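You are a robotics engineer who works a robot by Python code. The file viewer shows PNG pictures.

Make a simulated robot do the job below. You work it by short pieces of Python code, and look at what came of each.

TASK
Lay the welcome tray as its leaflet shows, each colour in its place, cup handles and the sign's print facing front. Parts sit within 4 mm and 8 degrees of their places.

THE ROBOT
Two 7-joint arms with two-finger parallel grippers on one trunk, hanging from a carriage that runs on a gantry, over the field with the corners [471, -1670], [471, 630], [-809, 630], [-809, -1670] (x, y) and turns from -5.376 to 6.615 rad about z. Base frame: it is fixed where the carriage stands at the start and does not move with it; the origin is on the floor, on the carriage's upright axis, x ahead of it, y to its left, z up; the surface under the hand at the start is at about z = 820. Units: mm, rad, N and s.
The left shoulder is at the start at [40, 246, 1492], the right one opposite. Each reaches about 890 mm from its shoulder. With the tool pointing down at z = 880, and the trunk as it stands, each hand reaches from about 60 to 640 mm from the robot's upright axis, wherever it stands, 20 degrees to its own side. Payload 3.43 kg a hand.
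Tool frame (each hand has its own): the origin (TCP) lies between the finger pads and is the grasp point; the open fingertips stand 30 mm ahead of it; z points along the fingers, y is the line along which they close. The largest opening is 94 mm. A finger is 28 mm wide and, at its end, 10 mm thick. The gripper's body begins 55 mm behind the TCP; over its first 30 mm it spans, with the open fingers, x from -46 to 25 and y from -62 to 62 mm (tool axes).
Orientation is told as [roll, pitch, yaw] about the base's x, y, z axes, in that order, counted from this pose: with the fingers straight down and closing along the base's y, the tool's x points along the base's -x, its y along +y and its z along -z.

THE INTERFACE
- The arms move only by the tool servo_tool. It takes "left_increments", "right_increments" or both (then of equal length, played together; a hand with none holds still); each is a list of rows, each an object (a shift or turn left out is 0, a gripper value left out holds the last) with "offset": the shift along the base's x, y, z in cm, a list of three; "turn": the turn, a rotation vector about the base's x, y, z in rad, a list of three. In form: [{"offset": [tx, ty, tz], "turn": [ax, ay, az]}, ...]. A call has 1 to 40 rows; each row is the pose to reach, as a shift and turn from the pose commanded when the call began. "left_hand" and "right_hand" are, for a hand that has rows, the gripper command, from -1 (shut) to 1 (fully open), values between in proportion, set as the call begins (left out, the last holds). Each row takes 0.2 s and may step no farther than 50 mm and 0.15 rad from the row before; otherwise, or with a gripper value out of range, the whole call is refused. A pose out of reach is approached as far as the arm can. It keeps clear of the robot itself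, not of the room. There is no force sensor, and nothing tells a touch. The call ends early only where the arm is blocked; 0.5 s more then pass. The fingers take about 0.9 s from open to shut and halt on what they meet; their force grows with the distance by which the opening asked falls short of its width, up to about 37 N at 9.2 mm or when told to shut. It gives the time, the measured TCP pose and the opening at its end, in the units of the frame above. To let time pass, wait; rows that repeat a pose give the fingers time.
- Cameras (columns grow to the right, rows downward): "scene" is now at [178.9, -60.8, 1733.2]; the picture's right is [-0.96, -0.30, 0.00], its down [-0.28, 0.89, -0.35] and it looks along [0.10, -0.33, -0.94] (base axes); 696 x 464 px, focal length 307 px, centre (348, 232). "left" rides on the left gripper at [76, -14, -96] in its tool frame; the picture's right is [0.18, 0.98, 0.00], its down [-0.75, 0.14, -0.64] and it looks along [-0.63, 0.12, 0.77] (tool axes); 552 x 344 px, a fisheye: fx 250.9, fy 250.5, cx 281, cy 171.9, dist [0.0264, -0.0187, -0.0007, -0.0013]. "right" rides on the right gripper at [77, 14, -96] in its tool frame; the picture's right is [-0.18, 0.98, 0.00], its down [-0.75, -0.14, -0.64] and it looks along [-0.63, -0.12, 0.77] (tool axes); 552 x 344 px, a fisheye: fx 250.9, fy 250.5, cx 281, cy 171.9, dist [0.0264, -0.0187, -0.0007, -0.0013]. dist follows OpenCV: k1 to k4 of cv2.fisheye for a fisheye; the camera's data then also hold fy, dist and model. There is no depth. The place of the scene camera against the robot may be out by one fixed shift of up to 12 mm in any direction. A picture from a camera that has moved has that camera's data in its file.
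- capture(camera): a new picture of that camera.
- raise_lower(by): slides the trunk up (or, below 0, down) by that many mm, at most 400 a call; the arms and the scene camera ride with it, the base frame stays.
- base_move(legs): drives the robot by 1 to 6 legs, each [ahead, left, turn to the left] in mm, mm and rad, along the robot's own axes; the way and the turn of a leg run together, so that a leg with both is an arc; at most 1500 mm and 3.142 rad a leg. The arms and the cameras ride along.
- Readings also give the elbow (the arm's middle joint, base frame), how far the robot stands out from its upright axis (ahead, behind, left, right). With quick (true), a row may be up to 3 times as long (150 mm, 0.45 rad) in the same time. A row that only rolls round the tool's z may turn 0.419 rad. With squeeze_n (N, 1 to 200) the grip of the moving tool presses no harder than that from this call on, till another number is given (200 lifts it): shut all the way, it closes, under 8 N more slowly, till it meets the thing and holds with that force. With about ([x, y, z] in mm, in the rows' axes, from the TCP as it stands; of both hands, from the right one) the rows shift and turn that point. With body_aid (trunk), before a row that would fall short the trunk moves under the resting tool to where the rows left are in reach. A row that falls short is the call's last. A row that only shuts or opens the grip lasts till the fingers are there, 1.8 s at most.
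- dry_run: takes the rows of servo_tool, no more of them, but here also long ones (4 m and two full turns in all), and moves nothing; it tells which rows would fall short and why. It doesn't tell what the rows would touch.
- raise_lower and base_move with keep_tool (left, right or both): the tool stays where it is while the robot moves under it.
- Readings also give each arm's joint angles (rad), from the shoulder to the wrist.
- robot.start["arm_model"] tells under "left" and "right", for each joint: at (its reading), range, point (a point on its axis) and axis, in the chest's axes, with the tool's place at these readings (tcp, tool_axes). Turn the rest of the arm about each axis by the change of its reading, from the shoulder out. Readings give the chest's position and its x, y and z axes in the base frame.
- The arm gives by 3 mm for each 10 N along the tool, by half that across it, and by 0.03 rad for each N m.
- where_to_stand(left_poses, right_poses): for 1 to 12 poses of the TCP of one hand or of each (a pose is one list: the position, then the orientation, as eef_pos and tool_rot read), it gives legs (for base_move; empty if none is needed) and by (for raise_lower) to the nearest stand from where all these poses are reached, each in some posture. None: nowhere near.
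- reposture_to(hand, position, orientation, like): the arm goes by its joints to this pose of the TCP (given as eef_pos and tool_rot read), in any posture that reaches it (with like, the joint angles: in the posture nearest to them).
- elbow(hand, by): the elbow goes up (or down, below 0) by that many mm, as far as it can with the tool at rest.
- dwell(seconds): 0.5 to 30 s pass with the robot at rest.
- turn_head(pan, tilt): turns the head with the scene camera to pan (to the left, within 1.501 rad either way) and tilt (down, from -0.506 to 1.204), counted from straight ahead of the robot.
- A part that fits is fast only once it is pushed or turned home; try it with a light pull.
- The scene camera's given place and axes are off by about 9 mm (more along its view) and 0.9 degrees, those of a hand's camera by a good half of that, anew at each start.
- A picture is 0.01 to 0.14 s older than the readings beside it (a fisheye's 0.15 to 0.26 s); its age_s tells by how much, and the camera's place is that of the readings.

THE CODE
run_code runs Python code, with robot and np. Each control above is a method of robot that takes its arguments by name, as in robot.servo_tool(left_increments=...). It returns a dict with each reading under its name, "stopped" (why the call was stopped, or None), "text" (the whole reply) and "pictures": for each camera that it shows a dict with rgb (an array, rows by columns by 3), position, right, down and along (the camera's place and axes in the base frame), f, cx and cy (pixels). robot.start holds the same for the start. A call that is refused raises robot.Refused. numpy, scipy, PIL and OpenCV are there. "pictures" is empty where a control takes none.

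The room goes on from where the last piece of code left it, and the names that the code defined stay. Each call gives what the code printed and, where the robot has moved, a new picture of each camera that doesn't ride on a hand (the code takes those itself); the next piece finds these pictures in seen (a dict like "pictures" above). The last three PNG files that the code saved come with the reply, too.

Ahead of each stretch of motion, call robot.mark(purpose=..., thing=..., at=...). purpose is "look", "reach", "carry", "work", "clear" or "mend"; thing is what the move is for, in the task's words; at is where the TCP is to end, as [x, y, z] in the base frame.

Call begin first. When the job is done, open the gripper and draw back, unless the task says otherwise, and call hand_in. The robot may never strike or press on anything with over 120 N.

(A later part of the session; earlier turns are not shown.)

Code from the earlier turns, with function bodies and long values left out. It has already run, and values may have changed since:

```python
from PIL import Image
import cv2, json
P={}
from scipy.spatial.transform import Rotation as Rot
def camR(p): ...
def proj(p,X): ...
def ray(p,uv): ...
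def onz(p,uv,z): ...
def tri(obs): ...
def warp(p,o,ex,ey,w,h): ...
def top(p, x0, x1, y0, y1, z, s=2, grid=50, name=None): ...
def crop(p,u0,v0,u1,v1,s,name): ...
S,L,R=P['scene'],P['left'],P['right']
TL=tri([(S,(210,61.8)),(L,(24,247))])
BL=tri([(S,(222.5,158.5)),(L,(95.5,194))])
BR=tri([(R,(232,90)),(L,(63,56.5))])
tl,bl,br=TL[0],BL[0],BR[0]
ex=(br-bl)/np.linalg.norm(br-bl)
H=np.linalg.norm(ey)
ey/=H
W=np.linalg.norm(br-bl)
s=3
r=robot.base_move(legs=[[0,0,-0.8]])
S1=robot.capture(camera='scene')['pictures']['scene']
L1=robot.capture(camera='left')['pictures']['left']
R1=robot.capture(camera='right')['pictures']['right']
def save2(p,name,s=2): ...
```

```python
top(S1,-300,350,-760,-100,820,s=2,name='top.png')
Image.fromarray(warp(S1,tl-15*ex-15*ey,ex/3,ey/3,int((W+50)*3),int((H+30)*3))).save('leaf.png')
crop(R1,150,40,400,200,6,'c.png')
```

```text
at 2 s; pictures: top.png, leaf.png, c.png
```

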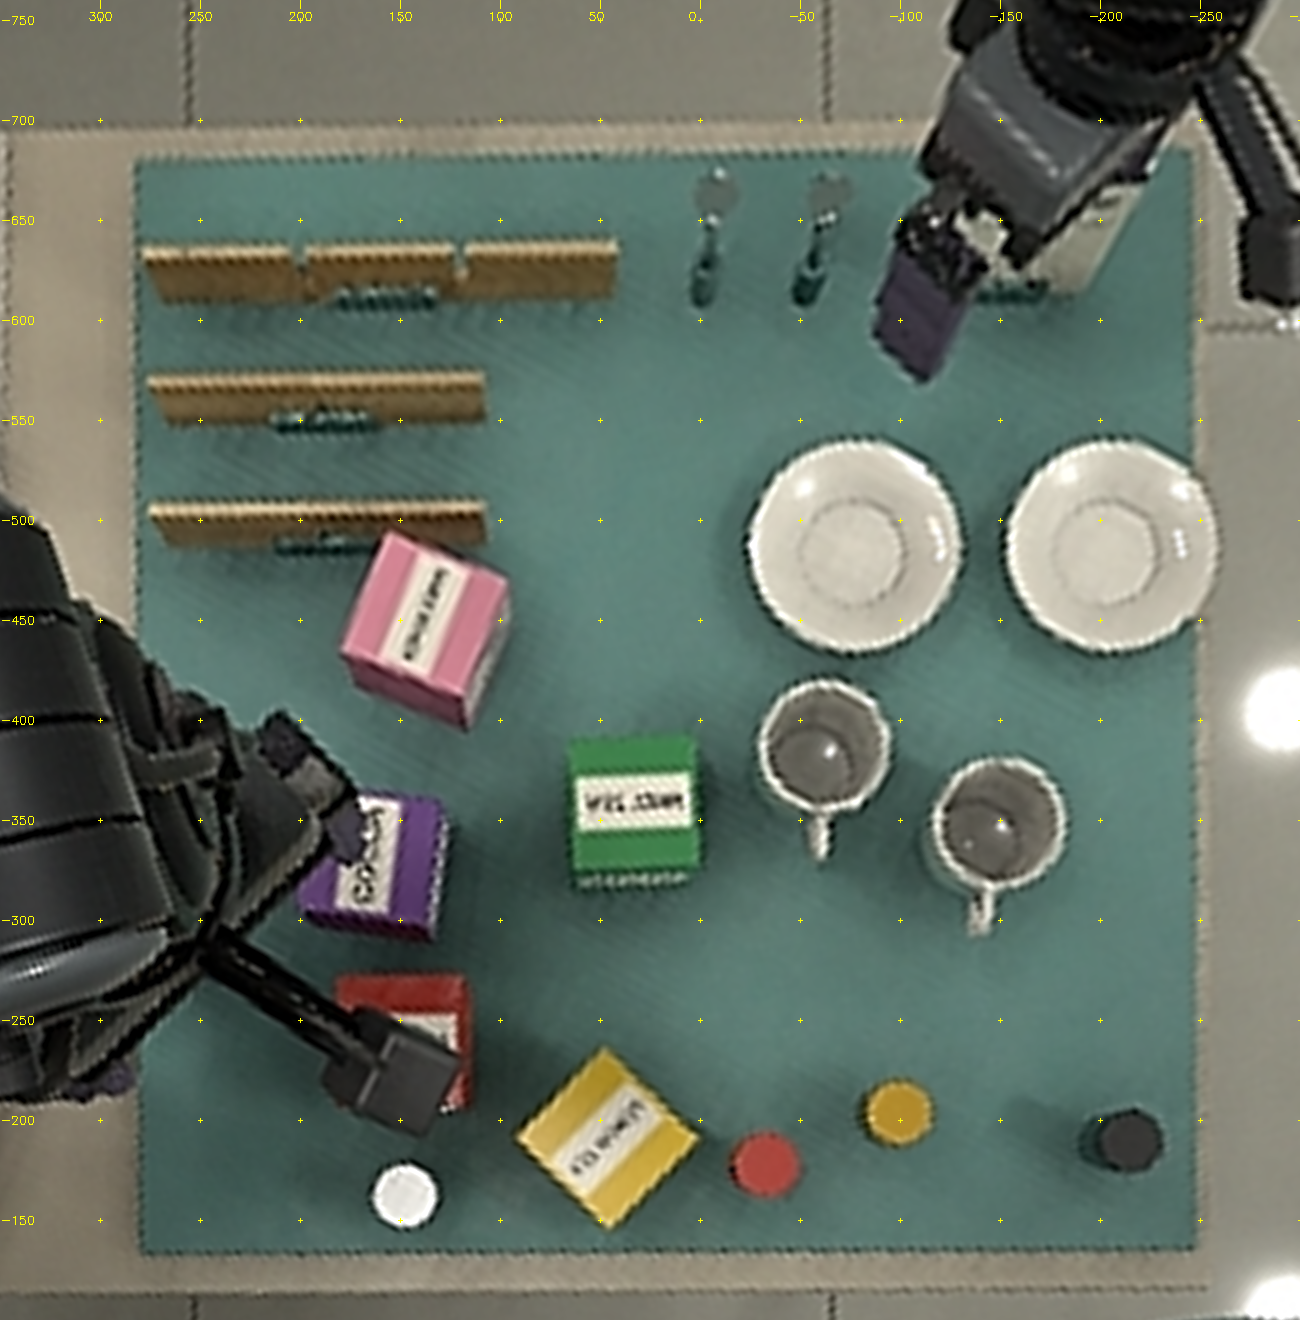

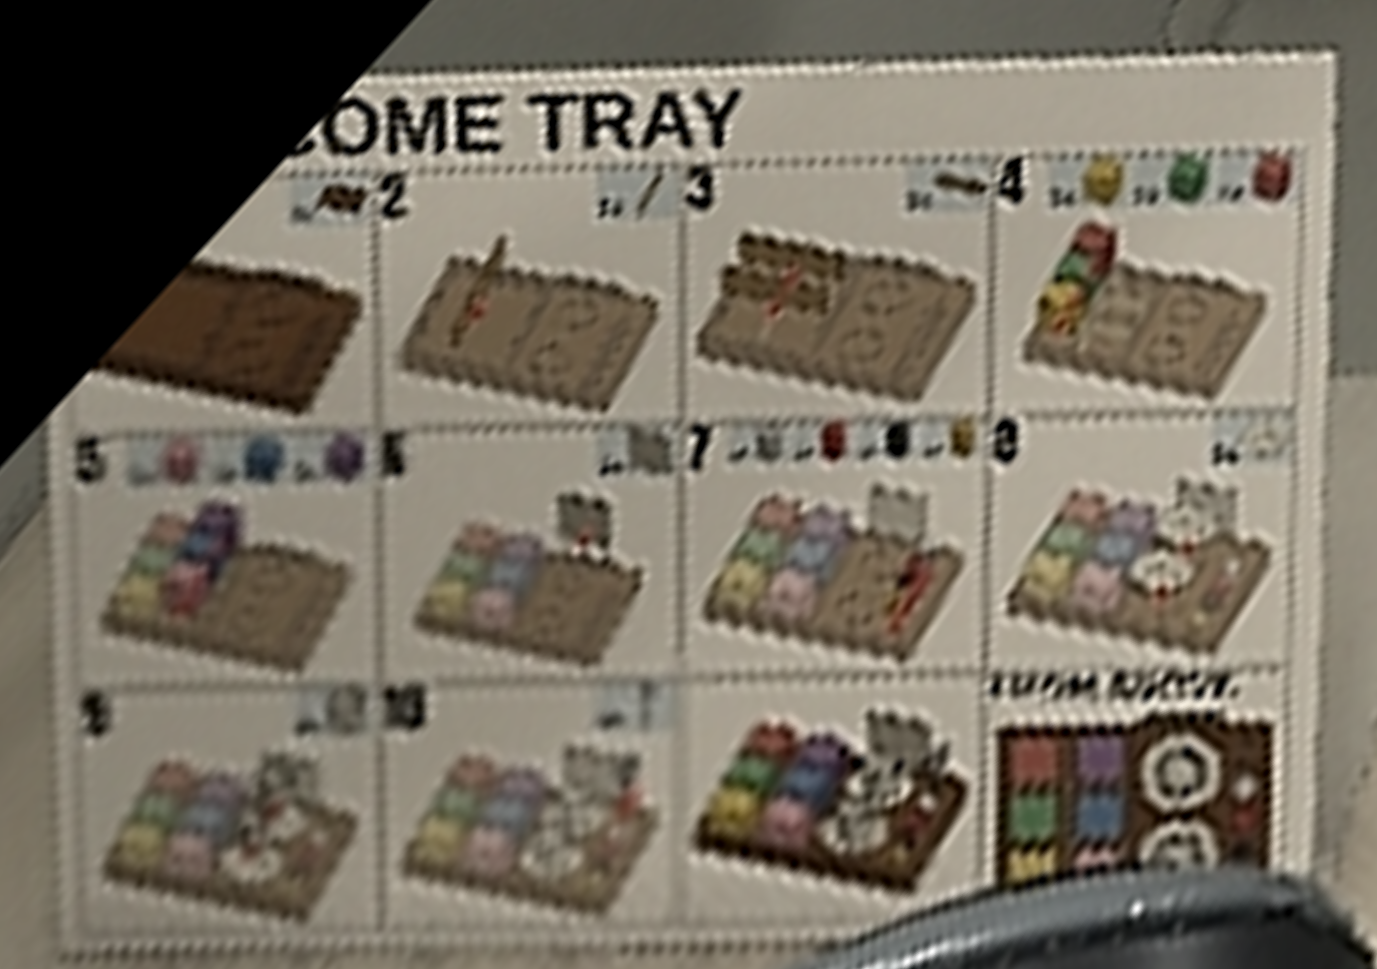

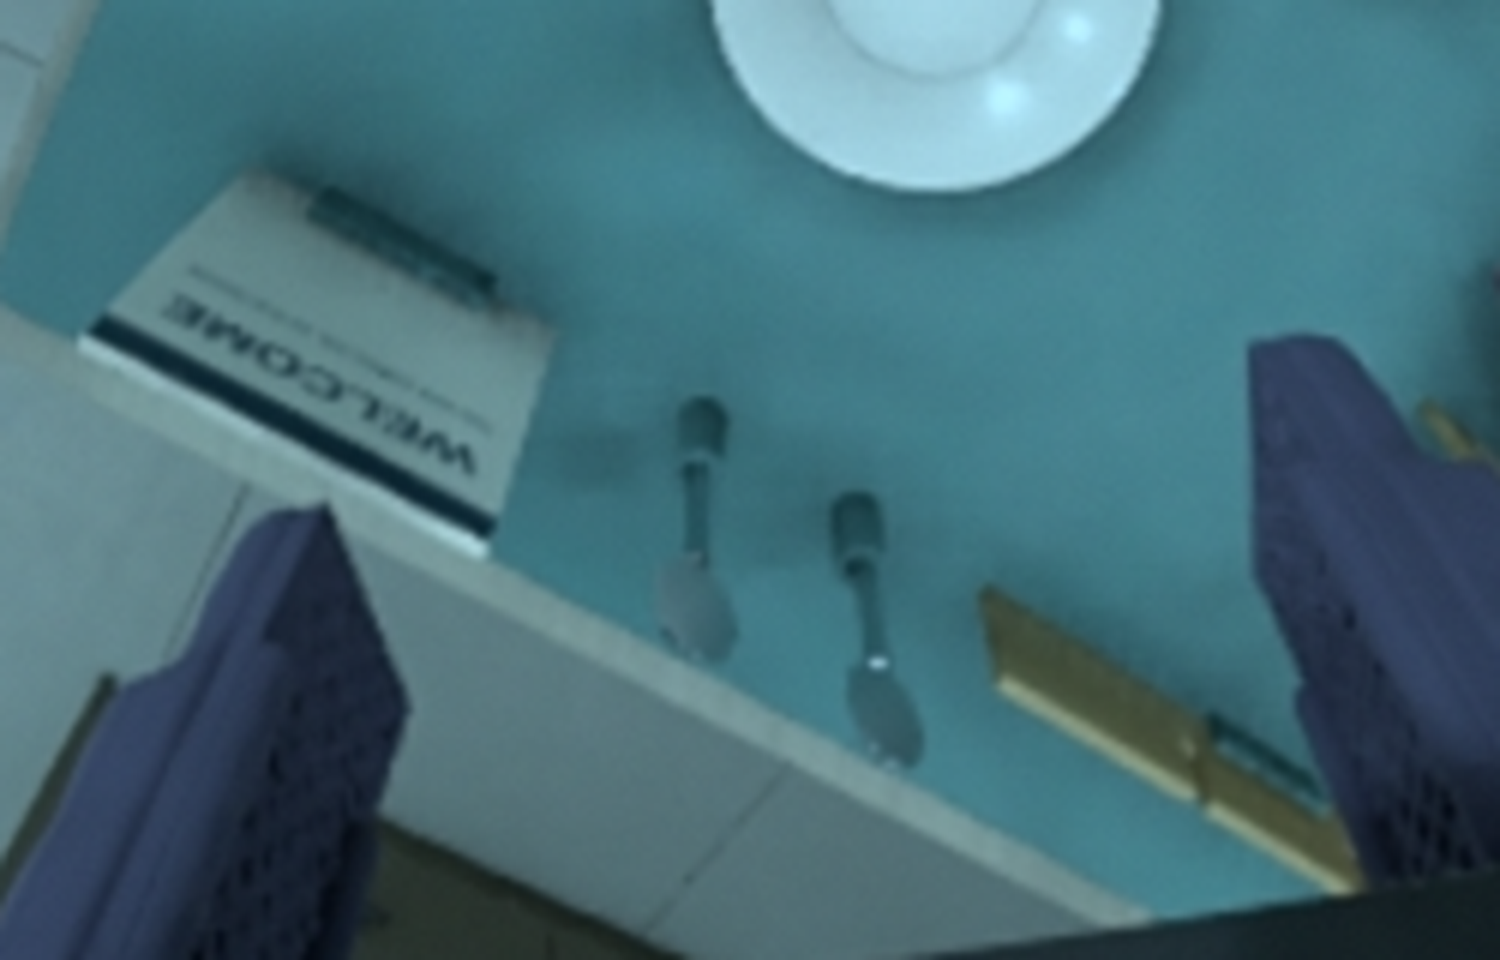

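```python
from scipy.optimize import least_squares
AM=robot.start['arm_model']
R0=np.diag([-1.,1,-1])
def rpy2R(o): return Rot.from_euler('xyz',o).as_matrix()@R0
def R2rpy(Rm): return Rot.from_matrix(Rm@R0.T).as_euler('xyz')
def fk(h,q):
    m=AM[h]; Rm=np.eye(3); t=np.zeros(3); pts=[]
    for i in range(7):
        p=np.array(m['point'][i]); a=np.array(m['axis'][i]); a=a/np.linalg.norm(a)
        pts.append(Rm@p+t)
        Ri=Rot.from_rotvec(a*(q[i]-m['at'][i])).as_matrix()
        t=t+Rm@(p-Ri@p); Rm=Rm@Ri
    return Rm@np.array(m['tcp'])+t, Rm@np.array(m['tool_axes']).T, np.array(pts)
def ik(h,pos,Rt,stand,q0=None):
    x,y,hd,cz=stand; Rc=Rot.from_euler('z',hd).as_matrix()
    p=Rc.T@(np.array(pos)-[x,y,cz]); Rr=Rc.T@Rt
    rg=np.array(AM[h]['range']); q0=np.array(AM[h]['at']) if q0 is None else q0
    def f(q):
        a,b,_=fk(h,q); return np.r_[a-p,200*Rot.from_matrix(b@Rr.T).as_rotvec(),0.5*(q-q0)]
    s=least_squares(f,np.clip(q0,rg[:,0]+.06,rg[:,1]-.06),bounds=(rg[:,0]+.05,rg[:,1]-.05))
    return s.x,np.linalg.norm(s.fun[:6]),Rc@fk(h,s.x)[2][3]+[x,y,cz]
h2=-np.pi/2
poses={'long':([155,-612,880],0),'longP':([610,-330,960],h2-.24),'bl':([640,-420,980],h2-.24),'fl':([675,-260,900],h2-.24),'yel':([40,-190,880],h2),'white':([145,-165,870],h2),'whiteup':([145,-165,980],h2),'black':([-215,-190,870],h2),'sign':([-150,-615,990],h2),'sau':([-205,-485,860],h2),'amberP':([410,-180,960],h2-.24),'signP':([435,-425,1000],h2-.24)}
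for st in [(-30,0,-2.0,1380),(-60,-30,-1.8,1380),(-60,-30,-1.8,1430)]:
    print(st)
    for n,(p,yw) in poses.items():
        q,e,el=ik('left',p,rpy2R([0,0,yw]),st); print('  ',n,np.round(q,2).tolist(),round(e,1),el)
print(robot.where_to_stand(left_poses=[list(p)+[0,0,yw] for p,yw in poses.values()])['text'])
```

```text
(-30, 0, -2.0, 1380)
   long [1.57, 0.81, -2.44, 1.39, -0.71, 0.14, -2.07] 0.0 [ 283.2 -461.2 1355.6]
   longP [1.02, 1.38, -2.52, 2.03, -1.42, -1.41, -2.95] 225.8 [ 453.2 -327.1 1315.6]
   bl [1.18, 1.36, -2.52, 1.87, -1.42, -1.31, -2.95] 260.8 [ 445.4 -340.3 1323. ]
   fl [0.67, 1.19, -2.52, 1.78, -1.19, -1.41, -2.95] 237.7 [ 429.2 -329.2 1253.5]
   yel [1.36, 0.18, -2.52, 2.28, -0.84, -0.76, -2.38] 0.0 [  82.2 -451.5 1285.6]
   white [1.11, 0.7, -2.52, 2.36, -0.69, -1.06, -2.95] 5.6 [ 267.  -434.4 1237.4]
   whiteup [0.9, 0.81, -1.98, 2.46, -1.42, -0.87, -2.59] 67.2 [ 303.7 -406.9 1213.1]
   black [1.44, -0.35, -2.31, 1.63, -0.88, -0.16, -2.31] 0.0 [ -75.4 -358.5 1319.6]
   sign [1.78, 0.11, -2.52, 1.23, -0.7, 0.43, -2.95] 24.1 [  55.6 -453.3 1425.5]
   sau [1.5, -0.1, -2.52, 1.13, -0.66, 0.28, -2.88] 0.0 [  -7.6 -420.2 1331. ]
   amberP [0.82, 1.23, -2.52, 2.46, -1.42, -1.6, -2.8] 104.8 [ 429.2 -340.4 1272.3]
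   signP [1.55, 1.3, -2.52, 2.24, -1.42, -0.99, -2.95] 182.5 [ 425.  -370.3 1352.7]
(-60, -30, -1.8, 1380)
   long [1.54, 0.61, -2.4, 1.32, -0.74, 0.16, -2.12] 0.0 [ 277.4 -446.4 1348.3]
   longP [1.13, 1.26, -2.52, 1.95, -1.42, -1.4, -2.95] 240.7 [ 457.2 -292.5 1305.6]
   bl [1.3, 1.22, -2.52, 1.81, -1.42, -1.27, -2.95] 273.1 [ 445.8 -315.7 1319.5]
   fl [0.85, 1.18, -2.52, 1.79, -1.42, -1.47, -2.95] 251.1 [ 448.7 -283.8 1265.2]
   yel [1.35, 0.12, -2.52, 2.28, -0.87, -0.76, -2.5] 0.0 [ 117.7 -445.9 1280.5]
   white [1.14, 0.61, -2.52, 2.35, -0.83, -1.04, -2.95] 11.8 [ 288.3 -410.2 1236.8]
   whiteup [0.86, 0.88, -1.89, 2.46, -1.42, -0.84, -2.89] 65.5 [ 367.8 -349.9 1217.8]
   black [1.23, -0.35, -2.15, 1.61, -1.12, -0.34, -2.51] 0.0 [ -31.6 -370.8 1260.2]
   sign [1.79, -0.08, -2.52, 1.21, -0.66, 0.46, -2.95] 25.1 [  49.9 -439.4 1427.2]
   sau [1.48, -0.27, -2.52, 1.1, -0.68, 0.29, -2.93] 0.0 [  -6.9 -410.2 1327.1]
   amberP [1.0, 1.23, -2.52, 2.46, -1.42, -1.47, -2.95] 119.8 [ 453.3 -290.2 1287.5]
   signP [1.65, 1.11, -2.52, 2.23, -1.42, -0.87, -2.95] 187.4 [ 419.1 -357.  1368.4]
(-60, -30, -1.8, 1430)
   long [1.4, 0.55, -2.36, 1.17, -0.69, 0.17, -2.16] 0.0 [ 260.1 -444.9 1357. ]
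   longP [1.07, 1.17, -2.52, 1.88, -1.42, -1.34, -2.95] 236.1 [ 439.7 -310.6 1335.8]
   bl [1.22, 1.14, -2.52, 1.76, -1.42, -1.23, -2.95] 268.2 [ 430.4 -330.2 1351.9]
   fl [0.77, 1.06, -2.52, 1.65, -1.3, -1.38, -2.95] 254.1 [ 424.3 -295.9 1281.2]
   yel [1.21, 0.2, -2.52, 2.12, -0.78, -0.79, -2.72] 0.0 [ 148.7 -433.4 1288.2]
   white [1.05, 0.52, -2.52, 2.18, -0.79, -1.01, -2.95] 21.9 [ 262.1 -403.9 1258.2]
   whiteup [0.66, 0.93, -1.8, 2.46, -1.42, -1.07, -2.95] 19.9 [ 387.7 -312.1 1246.6]
   black [1.11, -0.35, -2.22, 1.46, -1.05, -0.38, -2.63] 0.0 [ -26.8 -355.2 1275.9]
   sign [1.67, -0.09, -2.52, 1.13, -0.65, 0.39, -2.95] 33.1 [  46.2 -441.4 1438.4]
   sau [1.35, -0.27, -2.52, 0.98, -0.68, 0.22, -2.95] 13.3 [  -5.9 -399.4 1334. ]
   amberP [0.96, 1.11, -2.52, 2.35, -1.42, -1.41, -2.95] 118.1 [ 430.1 -311.5 1313.4]
   signP [1.53, 1.04, -2.52, 2.15, -1.42, -0.94, -2.95] 181.7 [ 403.6 -370.5 1396.4]
legs: [[375.0, -375.0, 0.0]]
by: -100.0
at 2 s; pictures: scene
```

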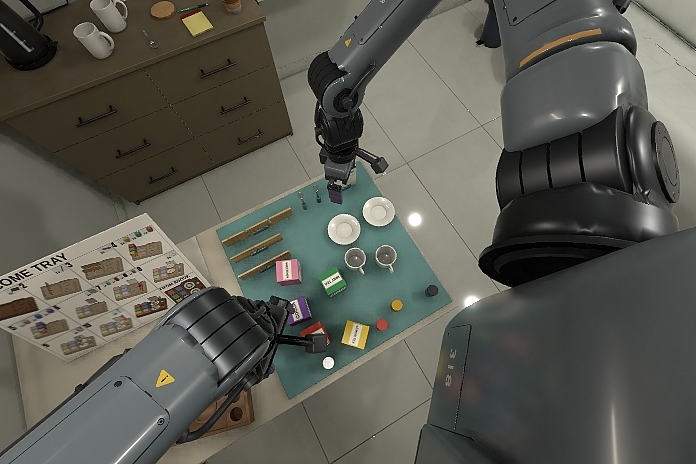

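```python
import time
pts={'long':[155,-612,870],'longup':[155,-612,1000],'bl':[640,-420,1000],'fl':[675,-260,890],'yel':[40,-190,880],'whiteup':[145,-165,980],'black':[-215,-190,870],'sign':[-150,-615,990],'sau':[-205,-485,850],'amberP':[410,-180,960],'signP':[435,-425,1000]}
def scan(h,st,q0):
    print(h,st)
    for n,p in pts.items():
        # free yaw first
        x,y,hd,cz=st; Rc=Rot.from_euler('z',hd).as_matrix(); pp=Rc.T@(np.array(p)-[x,y,cz]); rg=np.array(AM[h]['range'])
        def f(q):
            a,b,_=fk(h,np.r_[q,0]); return np.r_[a-pp,200*(b[:,2]-[0,0,-1]),1.0*(q-q0[:6])]
        s=least_squares(f,np.clip(q0[:6],rg[:6,0]+.11,rg[:6,1]-.11),bounds=(rg[:6,0]+.1,rg[:6,1]-.1))
        a,b,P_=fk(h,np.r_[s.x,0])
        print('  ',n,np.round(s.x,2).tolist(),round(np.linalg.norm(s.fun[:6]),1),'yaw at j7=0',round(R2rpy(Rc@b)[2],2),'elbow',Rc@P_[3]+[x,y,cz])
t=time.time()
qL=np.array([-0.94,1.94,-0.24,2.11,-0.83,0.155,0])
scan('left',(-30,0,-1.9,1400),qL)
scan('left',(-30,0,-1.9,1400),np.array(AM['left']['at']))
scan('right',(380,0,-1.3,1400),np.array(AM['right']['at']))
print(time.time()-t)
```

```text
left (-30, 0, -1.9, 1400)
   long [-1.05, 2.47, 0.07, 1.82, -0.2, 0.07] 140.1 yaw at j7=0 1.87 elbow [ 309.4 -418.3 1504.8]
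   longup [-1.05, 2.47, 0.27, 1.72, -0.48, 0.23] 40.3 yaw at j7=0 1.87 elbow [ 304.  -419.4 1507.6]
   bl [-0.44, 1.94, -0.91, 1.37, -0.2, 0.53] 0.0 yaw at j7=0 2.69 elbow [ 478.5 -278.7 1480.6]
   fl [-1.01, 1.71, -0.84, 1.27, 0.31, 0.36] 0.0 yaw at j7=0 2.61 elbow [ 500.8 -255.8 1394.7]
   yel [-0.57, 0.37, -0.48, 2.2, -0.52, -1.53] 0.0 yaw at j7=0 -3.02 elbow [ 342.7  -11.  1115.2]
   whiteup [0.93, 0.81, -1.96, 2.41, -1.37, -0.83] 55.7 yaw at j7=0 1.2 elbow [ 338.7 -377.3 1238.3]
   black [0.01, -0.09, -0.91, 1.56, -0.62, -1.65] 0.0 yaw at j7=0 2.85 elbow [ 129.3 -120.9 1065.3]
   sign [-1.05, 2.47, 0.6, 1.91, -0.39, 0.06] 201.3 yaw at j7=0 1.68 elbow [ 296.4 -419.8 1514.1]
   sau [-1.05, 2.47, 0.47, 2.14, -0.25, -0.06] 302.9 yaw at j7=0 1.62 elbow [ 299.2 -419.9 1511.2]
   amberP [-0.78, 2.03, -1.1, 2.31, 0.38, -0.37] 0.0 yaw at j7=0 2.74 elbow [ 456.7 -313.3 1479.3]
   signP [-0.45, 2.08, -0.64, 1.94, -0.38, 0.12] 0.0 yaw at j7=0 2.42 elbow [ 449.9 -298.2 1524.6]
left (-30, 0, -1.9, 1400)
   long [1.48, 0.59, -2.47, 1.2, -0.64, 0.22] 0.0 yaw at j7=0 2.05 elbow [ 260.1 -446.6 1350.1]
   longup [1.81, 0.73, -2.47, 1.5, -0.85, 0.23] 0.0 yaw at j7=0 2.04 elbow [ 304.2 -435.3 1440.7]
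   bl [1.66, 1.79, -2.11, 1.19, -1.14, 0.15] 0.0 yaw at j7=0 -2.91 elbow [ 523.2 -183.6 1380.1]
   fl [1.11, 1.76, -2.47, 1.28, -0.24, 0.37] 0.0 yaw at j7=0 3.05 elbow [ 524.7 -178.5 1397.7]
   yel [1.31, 0.2, -2.47, 2.19, -0.85, -0.72] 0.0 yaw at j7=0 0.98 elbow [ 133.2 -434.1 1289.3]
   whiteup [0.94, 0.8, -1.97, 2.41, -1.37, -0.83] 55.7 yaw at j7=0 1.19 elbow [ 337.6 -378.  1238.5]
   black [1.21, -0.3, -2.15, 1.48, -1.07, -0.3] 0.0 yaw at j7=0 1.01 elbow [ -22.3 -350.8 1272.8]
   sign [1.61, -0.07, -2.47, 0.86, -0.83, 0.57] 0.0 yaw at j7=0 1.68 elbow [  40.3 -422.7 1389.1]
   sau [1.33, -0.23, -2.47, 0.83, -0.76, 0.32] 0.0 yaw at j7=0 1.5 elbow [  -2.5 -379.1 1299.1]
   amberP [1.08, 2.18, -2.25, 2.31, -0.49, -0.38] 0.0 yaw at j7=0 3.03 elbow [ 518.5  -57.2 1465. ]
   signP [1.68, 1.8, -2.09, 1.86, -1.18, -0.14] 0.0 yaw at j7=0 2.77 elbow [ 524.  -179.2 1379.2]
right (380, 0, -1.3, 1400)
   long [-1.05, 2.47, 0.07, 1.8, -0.2, 0.08] 143.1 yaw at j7=0 1.2 elbow [  16.8 -397.8 1504.7]
   longup [-1.05, 2.47, 0.27, 1.69, -0.47, 0.24] 43.8 yaw at j7=0 1.2 elbow [  22.  -399.2 1507.4]
   bl [-1.05, 2.47, 0.77, 2.23, -0.35, -0.03] 285.0 yaw at j7=0 1.66 elbow [  33.  -399.8 1518.2]
   fl [-1.05, 2.47, 0.64, 2.41, -0.25, -0.09] 382.9 yaw at j7=0 1.72 elbow [  30.7 -400.1 1515.2]
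   yel [-1.05, 1.5, -0.25, 2.24, -0.34, -0.68] 0.0 yaw at j7=0 0.42 elbow [-175.2 -181.1 1357.2]
   whiteup [-0.42, 1.09, -0.44, 2.41, -1.37, -0.85] 57.1 yaw at j7=0 1.03 elbow [-141.8 -142.4 1235.3]
   black [-1.05, 1.8, -0.8, 1.7, 0.29, -0.0] 0.0 yaw at j7=0 0.44 elbow [-153.1 -251.6 1409.2]
   sign [-1.05, 2.19, -0.07, 1.28, -0.34, 0.49] 33.2 yaw at j7=0 0.74 elbow [ -65.5 -355.5 1468.9]
   sau [0.18, 1.03, -0.19, 0.74, -1.17, -0.37] 0.0 yaw at j7=0 -0.53 elbow [-106.1 -240.8 1227.5]
   amberP [-1.05, 2.47, 0.43, 2.41, -0.32, 0.06] 202.4 yaw at j7=0 1.68 elbow [  26.  -399.9 1510.4]
   signP [-1.05, 2.47, 0.62, 2.22, -0.48, -0.04] 142.4 yaw at j7=0 1.6 elbow [  30.2 -400.1 1514.6]
2.6430084705352783
at 2 s; pictures: none, as the robot has not moved
```

```python
pts={'long':[155,-612,860],'longup':[155,-612,980],'bl':[640,-420,1000],'bl0':[640,-420,880],'fl':[675,-260,880],'yel':[40,-190,880],'yelup':[40,-190,980],'whiteup':[145,-165,950],'black':[-215,-190,860],'sign':[-150,-615,900],'sau':[-205,-485,850],'amberP':[410,-180,950]}
def marg(st,verbose=False,h='left'):
    out=[]
    x,y,hd,cz=st; Rc=Rot.from_euler('z',hd).as_matrix(); rg=np.array(AM[h]['range'])[:6]
    for n,p in pts.items():
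        pp=Rc.T@(np.array(p)-[x,y,cz])
        def f(q):
            a,b,_=fk(h,np.r_[q,0]); m=np.minimum(q-rg[:,0],rg[:,1]-q); m[3]=min(m[3],q[3]-0.35)
            return np.r_[a-pp,200*(b[:2,2]),3*np.maximum(0,0.5-m)**2*4]
        s=least_squares(f,np.array([1.4,0.8,-2.2,1.6,-0.8,0]),max_nfev=25)
        q=s.x; m=np.minimum(q-rg[:,0],rg[:,1]-q); m[3]=min(m[3],q[3]-0.35)
        e=np.linalg.norm(s.fun[:5]); out.append(m.min()-e/20)
        if verbose: print('  ',n,np.round(q,2).tolist(),round(out[-1],2),round(e,1))
    return min(out)
t=time.time()
for st in [(-30,0,-1.9,1440),(-30,60,-1.9,1400),(-60,0,-1.7,1420),(-30,60,-2.1,1420),(-80,30,-1.9,1420),(-80,-30,-1.57,1420),(-60,60,-1.9,1370),(-60,0,-1.9,1450)]:
    print(st,round(marg(st),2))
marg((-60,30,-1.9,1420),True)
print(time.time()-t)
```

```text
(-30, 0, -1.9, 1440) -0.49
(-30, 60, -1.9, 1400) -1.35
(-60, 0, -1.7, 1420) -1.18
(-30, 60, -2.1, 1420) -0.18
(-80, 30, -1.9, 1420) -0.46
(-80, -30, -1.57, 1420) -1.21
(-60, 60, -1.9, 1370) -0.5
(-60, 0, -1.9, 1450) -0.27
   long [1.22, 0.61, -2.07, 0.85, -0.84, 0.2] 0.5 0.0
   longup [1.52, 0.79, -2.11, 1.23, -1.01, 0.15] 0.45 0.0
   bl [1.34, 1.58, -2.07, 0.93, -0.95, 0.41] 0.5 0.0
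   bl0 [3.25, 2.34, -2.04, 0.49, -0.67, -1.2] -0.34 1.2
   fl [0.41, 1.5, -2.07, 0.99, 0.09, 0.52] 0.5 0.0
   yel [0.95, 0.67, -2.04, 2.12, -1.01, -0.85] 0.39 0.0
   yelup [1.36, 0.52, -2.23, 2.43, -1.16, -0.69] 0.08 0.1
   whiteup [0.29, 1.2, -1.33, 2.45, -1.11, -0.98] 0.06 0.1
   black [1.03, -0.11, -2.0, 1.45, -1.14, -0.48] 0.29 0.0
   sign [1.25, -0.18, -2.8, 0.34, -0.55, 0.8] -0.43 4.0
   sau [1.19, -0.16, -2.22, 0.62, -0.91, 0.21] 0.24 0.1
   amberP [0.8, 1.97, -2.1, 2.15, -0.31, -0.28] 0.36 0.0
6.248248815536499
at 2 s; pictures: none, as the robot has not moved
```

```python
robot.mark(purpose="reach",thing="long divider",at=[-90,-307,1063])
r=robot.base_move(legs=[[0,0,-0.95]])
r=robot.raise_lower(by=-100)
r=robot.turn_head(pan=0.9,tilt=1.1)
print(r['text'])
ALL={'S0':S,'L0':L,'R0':R,'S1':S1,'L1':L1,'R1':R1}
def cap(c,name):
    r=robot.capture(camera=c); p=r['pictures'][c]; p['r']={k:v for k,v in r.items() if k not in('pictures','text')}
    ALL[name]=p; return p
S2=cap('scene','S2');L2=cap('left','L2')
print(L2['r'])
save2(S2,'scene.png');save2(L2,'left.png')
```

```text
time: 9.4
left_eef_pos: [-93.3, -306.0, 1062.8]
left_tool_rot: [-0.002, 0.001, -1.752]
left_finger_gap: 94.1
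left_joint angles: [2.025, -0.131, -2.182, 2.005, -0.794, 0.159, -2.656]
left_elbow: [111.5, -373.9, 1521.9]
right_eef_pos: [-468.3, -234.0, 982.1]
right_tool_rot: [-0.001, 0.0, -1.753]
right_finger_gap: 94.0
right_joint angles: [-0.937, 1.936, 0.239, 2.11, -0.827, -0.155, 2.267]
right_elbow: [-578.9, -57.3, 1441.5]
trunk travel left (down, up): [-625.0, 156.0]
robot x, y, heading: [-0.4, -1.0, -1.747]
stands out: [422.0, 94.0, 310.0, 642.0]
chest position: [-0.5, -0.0, 1391.2]
chest axes: [[-0.1802, -0.9836, 0.0], [0.9836, -0.1802, 0.0], [0.0, 0.0, 1.0]]
head pan, tilt: [0.899, 1.1]
{'stopped': None, 'taken': ''}
at 9 s; pictures: scene, scene.png, left.png
```

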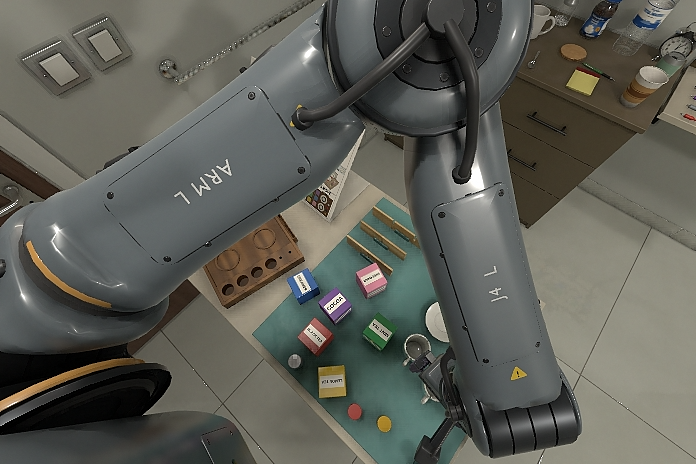

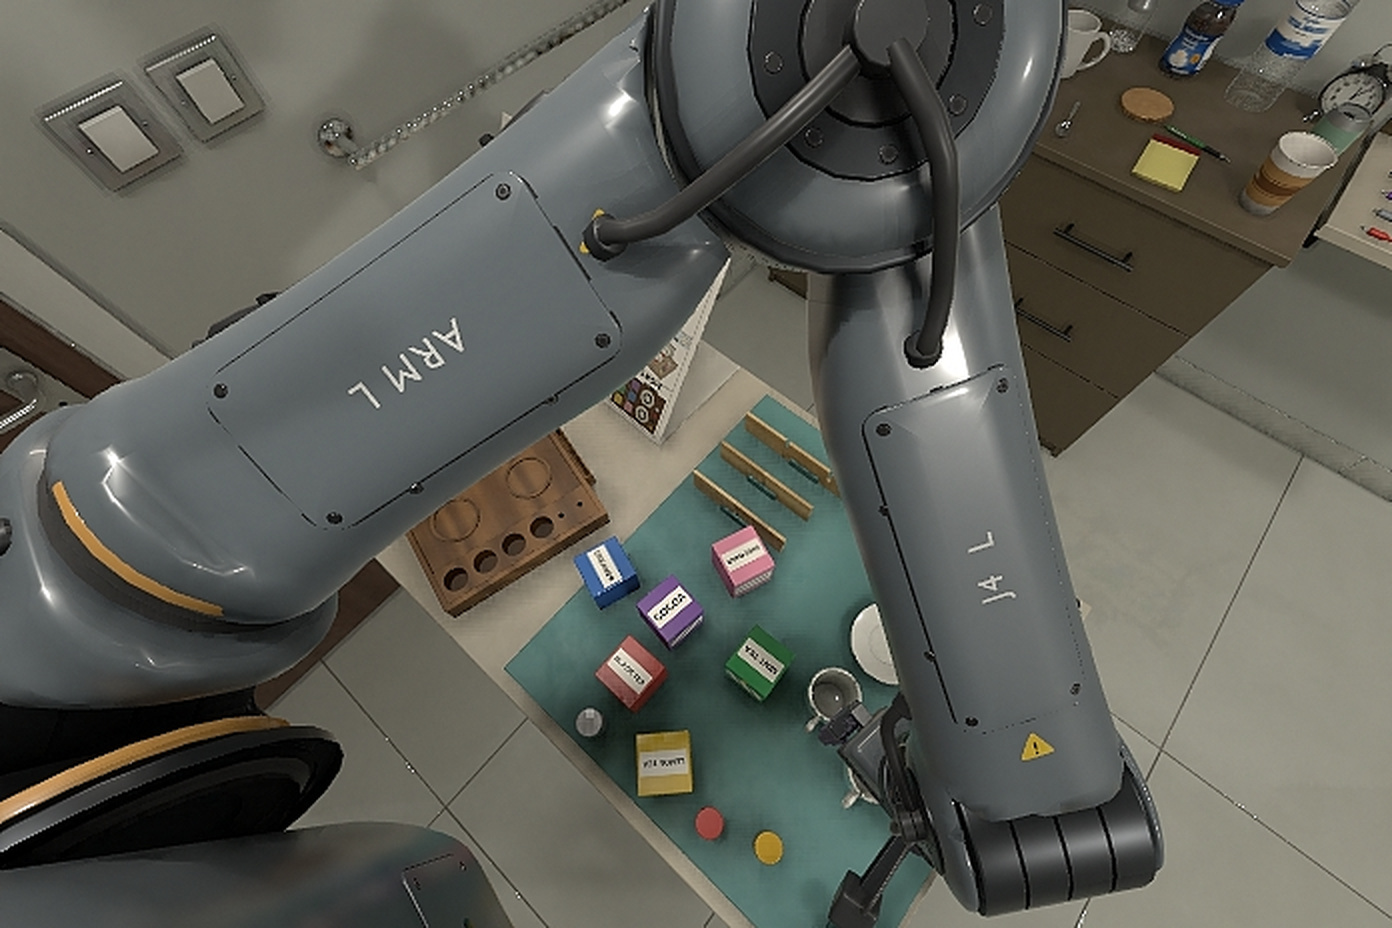

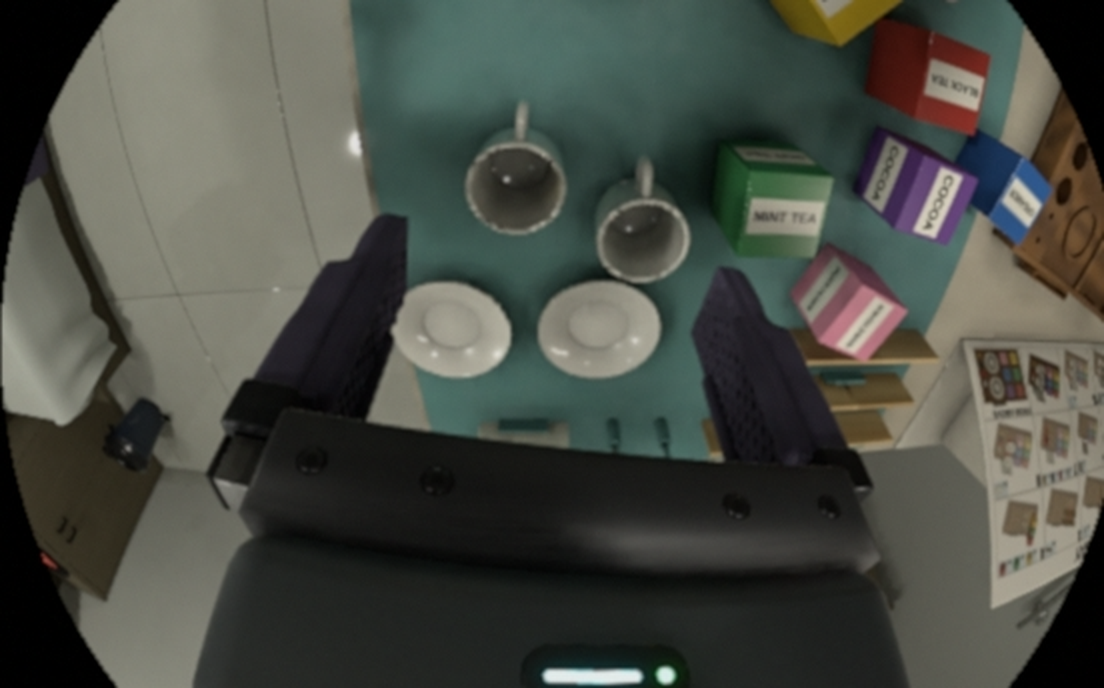

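```python
from scipy.spatial.transform import Slerp
from scipy.ndimage import gaussian_filter1d
ST={'pos':np.array(r['left_eef_pos'],float),'R':rpy2R([0,0,-1.752]),'r':r}
def Ry(yaw,roll=0,pitch=0):
    # yaw about base z, after tilts about the un-yawed base x (roll) and y (pitch)
    return rpy2R([roll,pitch,yaw])
def plan(wps,v=40,w=0.13,blend=25,vend=None):
    """wps: list of (pos,R or None,[speed]); returns list of (pos,R) rows"""
    Ps=[ST['pos']];Rs=[ST['R']];Vs=[]
    for wp in wps:
        Ps.append(np.array(wp[0],float)); Rs.append(Rs[-1] if wp[1] is None else wp[1]); Vs.append(wp[2] if len(wp)>2 else v)
    T=[0]
    for i in range(len(wps)):
        d=np.linalg.norm(Ps[i+1]-Ps[i]); a=Rot.from_matrix(Rs[i+1]@Rs[i].T).magnitude()
        T.append(T[-1]+max(d/Vs[i],a/w,1e-3))
    T=np.array(T); sl=Slerp(T,Rot.from_matrix(np.array(Rs)))
    sig=0.6
    n=int(np.ceil(T[-1]+2.0)); pad=(n-T[-1])/2
    tt=np.arange(-60,n*20+61)/20-pad; tc=np.clip(tt,0,T[-1])
    PP=np.stack([np.interp(tc,T,np.array(Ps)[:,k]) for k in range(3)],1)
    PP=gaussian_filter1d(PP,sig*20,axis=0,mode='nearest',truncate=2.5); ts=gaussian_filter1d(tc,sig*20,mode='nearest',truncate=2.5)
    rows=[(PP[60+20*k],sl(np.clip(ts[60+20*k],0,T[-1])).as_matrix()) for k in range(1,n)]
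    rows.append((Ps[-1],Rs[-1]))
    return rows
def torows(rows):
    out=[];prev=np.zeros(3)
    for p,Rm in rows:
        rv=Rot.from_matrix(Rm@ST['R'].T).as_rotvec(); a=np.linalg.norm(rv)
        if a>1e-6:
            alt=rv*(a-2*np.pi)/a
            if np.linalg.norm(alt-prev)<np.linalg.norm(rv-prev): rv=alt
        prev=rv
        out.append({'offset':((p-ST['pos'])/10).tolist(),'turn':rv.tolist()})
    return out
LOG=[]
def show(r):
    e=np.array(r['left_eef_pos'])-ST['pos']; er=Rot.from_matrix(rpy2R(r['left_tool_rot'])@ST['R'].T).as_rotvec()
    print('t',r['time'],'pos',r['left_eef_pos'],'rot',r['left_tool_rot'],'gap',r['left_finger_gap'],'| err',e,(er*1000).round(0),'| q',np.round(r['left_joint angles'],2).tolist(),'cz',r['chest position'][2],'STOP '+str(r['stopped']) if r['stopped'] else '')
def g2c(gap): return float(np.clip(gap/47-1,-1,1))
def run(rows,gap=None,sq=None):
    first=True
    while rows:
        part,rows=rows[:40],rows[40:]
        kw={'left_increments':torows(part)}
        if first and gap is not None: kw['left_hand']=g2c(gap)
        if first and sq is not None: kw['squeeze_n']=sq
        first=False
        r=robot.servo_tool(**kw)
        ST['pos'],ST['R']=part[-1][0].copy(),part[-1][1].copy(); ST['r']=r; LOG.append(r['text'])
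        show(r)
        if r['stopped']:
            print(r['text']); ST['pos']=np.array(r['left_eef_pos'],float); ST['R']=rpy2R(r['left_tool_rot']); raise RuntimeError('stopped')
    return r
def go(wps,gap=None,sq=None,**k): return run(plan(wps,**k),gap,sq)
def dry(wps,**k):
    rows=plan(wps,**k); st=int(np.ceil(len(rows)/40)); rows=rows[::-1][::st][::-1]
    r=robot.dry_run(left_increments=torows(rows)); print(len(rows),r['text']); return r
def grip(gap,sq=None): return run([(ST['pos'],ST['R'])],gap,sq)
def snap(name,s=2,save=True):
    time.sleep(0.3)
    p=cap('left',name); p['tcp']=np.array(ST['r']['left_eef_pos'],float); p['Rt']=rpy2R(ST['r']['left_tool_rot']); p['gap']=ST['r']['left_finger_gap']
    if save: save2(p,name+'.png',s)
    return p
wp=[([140,-600,985],Ry(0))]
d=dry(wp)
```

```text
16 every row is in reach
at 9 s; pictures: scene
```

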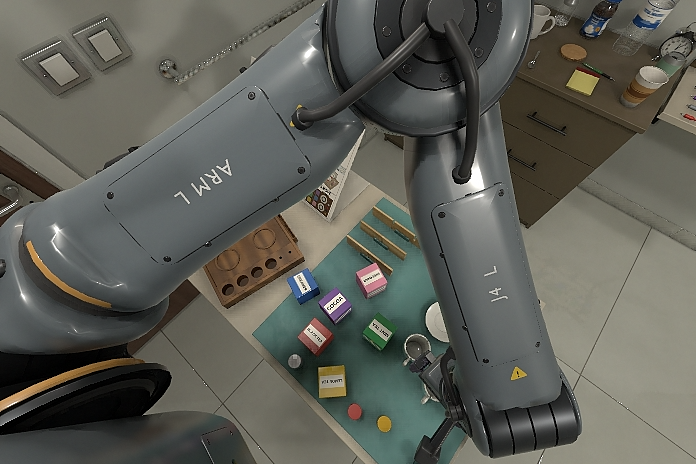

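```python
robot.mark(purpose="reach",thing="long divider",at=[150,-612,865])
go([([25,-470,1020],Ry(-0.9))]); L3=snap('L3')
go([([115,-605,985],Ry(0))]); L4=snap('L4')
print(L4['position'],L4['right'],L4['along'])
```

```text
t 11.6 pos [25.0, -471.5, 1019.4] rot [0.003, -0.004, -0.898] gap 94.1 | err [ 0.  -1.5 -0.6] [-1. -5.  2.] | q [1.83, 0.29, -2.28, 1.77, -0.91, 0.13, -2.43] cz 1392.5 
t 13.9 pos [115.4, -606.2, 985.5] rot [-0.001, -0.002, 0.003] gap 94.1 | err [ 0.4 -1.2  0.5] [-1. -2.  3.] | q [1.64, 0.41, -2.2, 1.26, -1.0, 0.23, -2.06] cz 1392.0 
[  39.7 -621.2 1082. ] [-0.2  1.  -0. ] [ 0.6  0.1 -0.8]
at 14 s; pictures: scene, L3.png, L4.png
```

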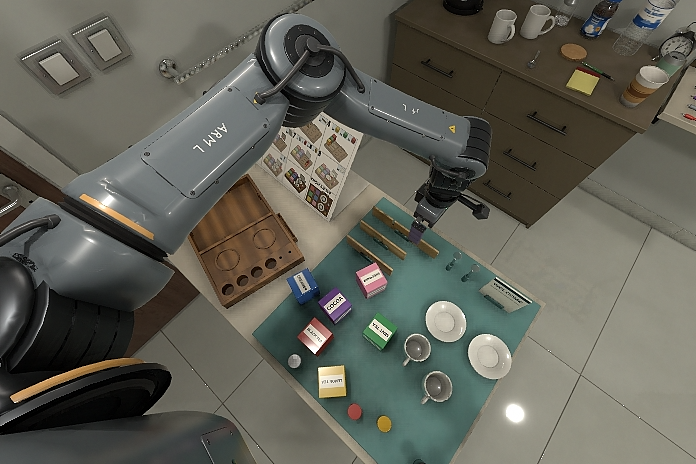

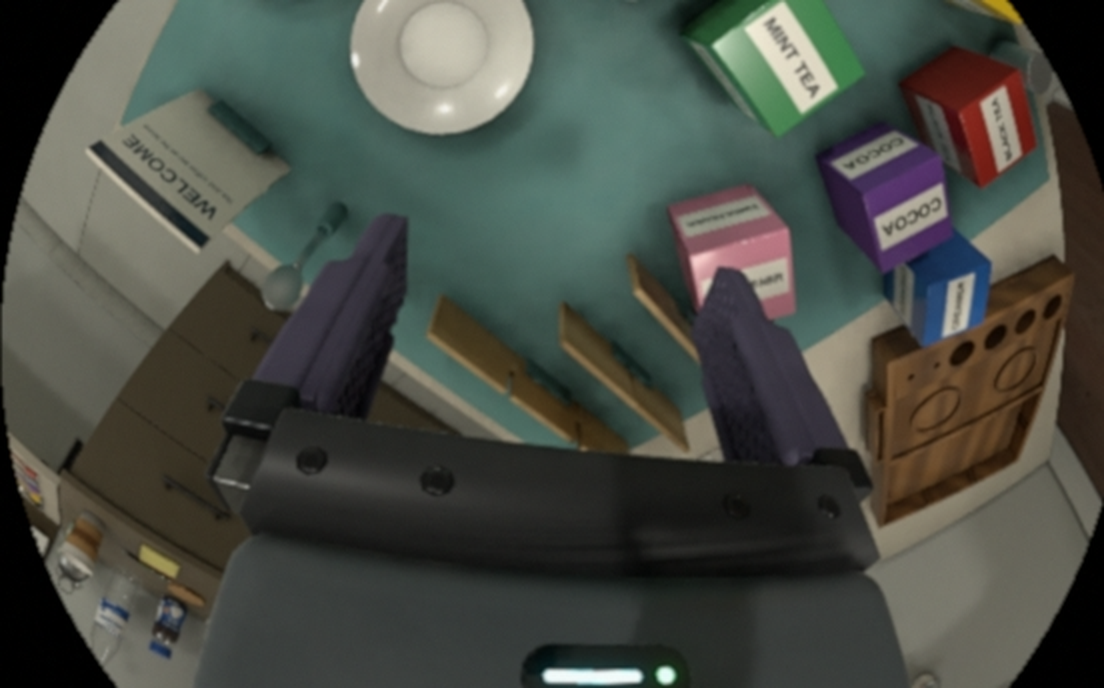

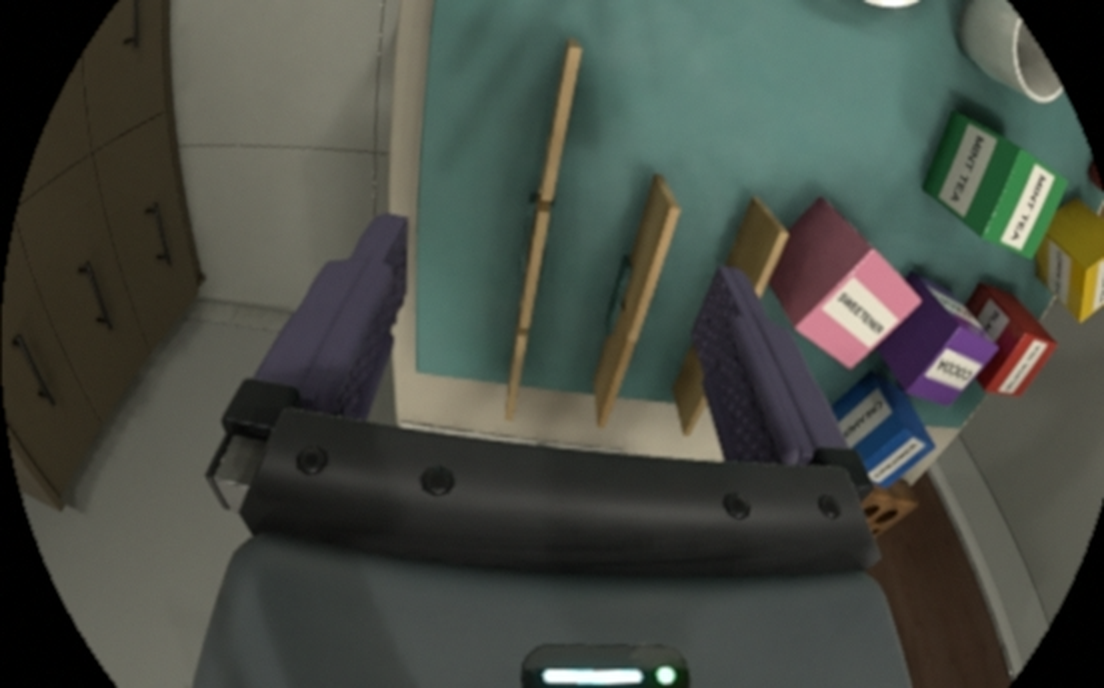

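```python
from scipy.ndimage import map_coordinates
S3=cap('scene','S3')
CAL={'L':np.zeros(6),'S':np.zeros(6),'R':np.zeros(6)}; ADJ={}
def cam(name,cal=None,adj=None):
    p=ALL[name]; c=CAL[name[0]] if cal is None else cal
    a=ADJ.get(name,np.zeros(6)) if adj is None else adj
    M=camR(p); U,_,Vt=np.linalg.svd(M); M=U@Vt
    q=dict(p); q['position']=p['position']+c[3:]@M+a[3:]
    M2=Rot.from_rotvec(c[:3]/1000).as_matrix()@M@Rot.from_rotvec(a[:3]/1000).as_matrix().T
    q['right'],q['down'],q['along']=M2
    return q
def rz(a): c,s=np.cos(a),np.sin(a); return np.array([[c,-s,0],[s,c,0],[0,0,1]])
# manual points (2x picture coordinates)
MP={'pink_a':{'L4':(797,328),'L1':(327,228),'L2':(864,361)},'pink_c':{'L4':(920,299),'L3':(788,226)},'pink_d':{'L4':(852,366),'L3':(794,313),'L2':(907,313),'L1':(383,208)},
'gr_a':{'L3':(781,135),'L4':(981,236),'L2':(812,257),'L1':(334,85)},'gr_b':{'L3':(712,37),'L4':(1020,148),'L2':(738,255),'L1':(289,38)},'gr_d':{'L3':(863,72),'L4':(1031,259),'L2':(832,178)},
'h1':{'L0':(261,136),'L1':(626,277),'L3':(962,353),'L2':(1064,191)},'h4':{'L0':(383,178),'L1':(750,242),'L3':(1053,307)},
'sp1':{'L0':(211,123),'L1':(569,295),'L3':(910,377)},'mat_fl':{'L0':(443,41),'L1':(717,108),'L3':(1048,180)},
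'long_r':{'L4':(575,47),'L3':(428,333),'L1':(188,229)},'s1_l':{'L4':(602,427),'L3':(688,451),'L2':(913,403)},'s1_r':{'L4':(675,207),'L3':(560,346),'L1':(257,237)},'s2_l':{'L4':(688,435),'L2':(937,360)},
'lfBR':{'L0':(126,113),'L1':(456,341),'L2':(962,339)}}
keys=list(MP); X0=np.array([tri([(cam(n),np.array(uv)/2-.25) for n,uv in MP[k].items()])[0] for k in keys])
def f(x):
    res=[x[:3]/9*.5,x[3:6]/4*.5]; C={n:cam(n,x[:6]) for n in ['L0','L1','L2','L3','L4']}
    for i,k in enumerate(keys):
        for n,uv in MP[k].items(): res.append(proj(C[n],x[6+3*i:9+3*i])-(np.array(uv)/2-.25))
    return np.concatenate(res)
x0=np.r_[np.zeros(6),X0.ravel()]; print(np.abs(f(x0)).mean())
s=least_squares(f,x0,loss='soft_l1',f_scale=0.7); print(np.abs(s.fun).mean(),s.x[:6]); CAL['L']=s.x[:6].copy()
for i,k in enumerate(keys): print(k,s.x[6+3*i:9+3*i],tri([(cam(n),np.array(uv)/2-.25) for n,uv in MP[k].items()])[1])
```

```text
1.2172474247776137
0.6016246057191337 [ -6.1 -12.2  -0.6   0.2   0.5  -0.2]
pink_a [ 161.  -471.4  891.2] [0.7, 1.3, 1.4]
pink_c [ 128.  -399.1  889.2] [0.7, 0.7]
pink_d [ 180.6 -419.7  891.1] [1.2, 2.3, 0.7, 1.2]
gr_a [  79.6 -378.3  888.1] [2.2, 0.7, 1.1, 0.7]
gr_b [  23.5 -380.2  886.8] [0.6, 0.4, 0.7, 0.4]
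gr_d [  77.5 -321.4  887.7] [1.3, 0.8, 0.8]
h1 [ 383.6 -297.1  849.2] [3.7, 5.9, 1.4, 1.6]
h4 [ 416.  -174.3  848.3] [3.4, 5.6, 2.7]
sp1 [ 371.4 -354.7  847.6] [4.2, 5.9, 2.5]
mat_fl [ 294.5 -139.9  815.8] [4.3, 5.8, 2.7]
long_r [  59.9 -610.4  872.3] [1.7, 1.3, 2.5]
s1_l [ 273.9 -547.3  871.9] [0.3, 1.6, 1.6]
s1_r [ 119.9 -551.6  874.9] [0.5, 1.6, 1.5]
s2_l [ 272.6 -487.7  871.2] [0.6, 0.6]
lfBR [ 367.  -507.9  813.7] [3.7, 7.1, 3.7]
at 14 s; pictures: none, as the robot has not moved
```

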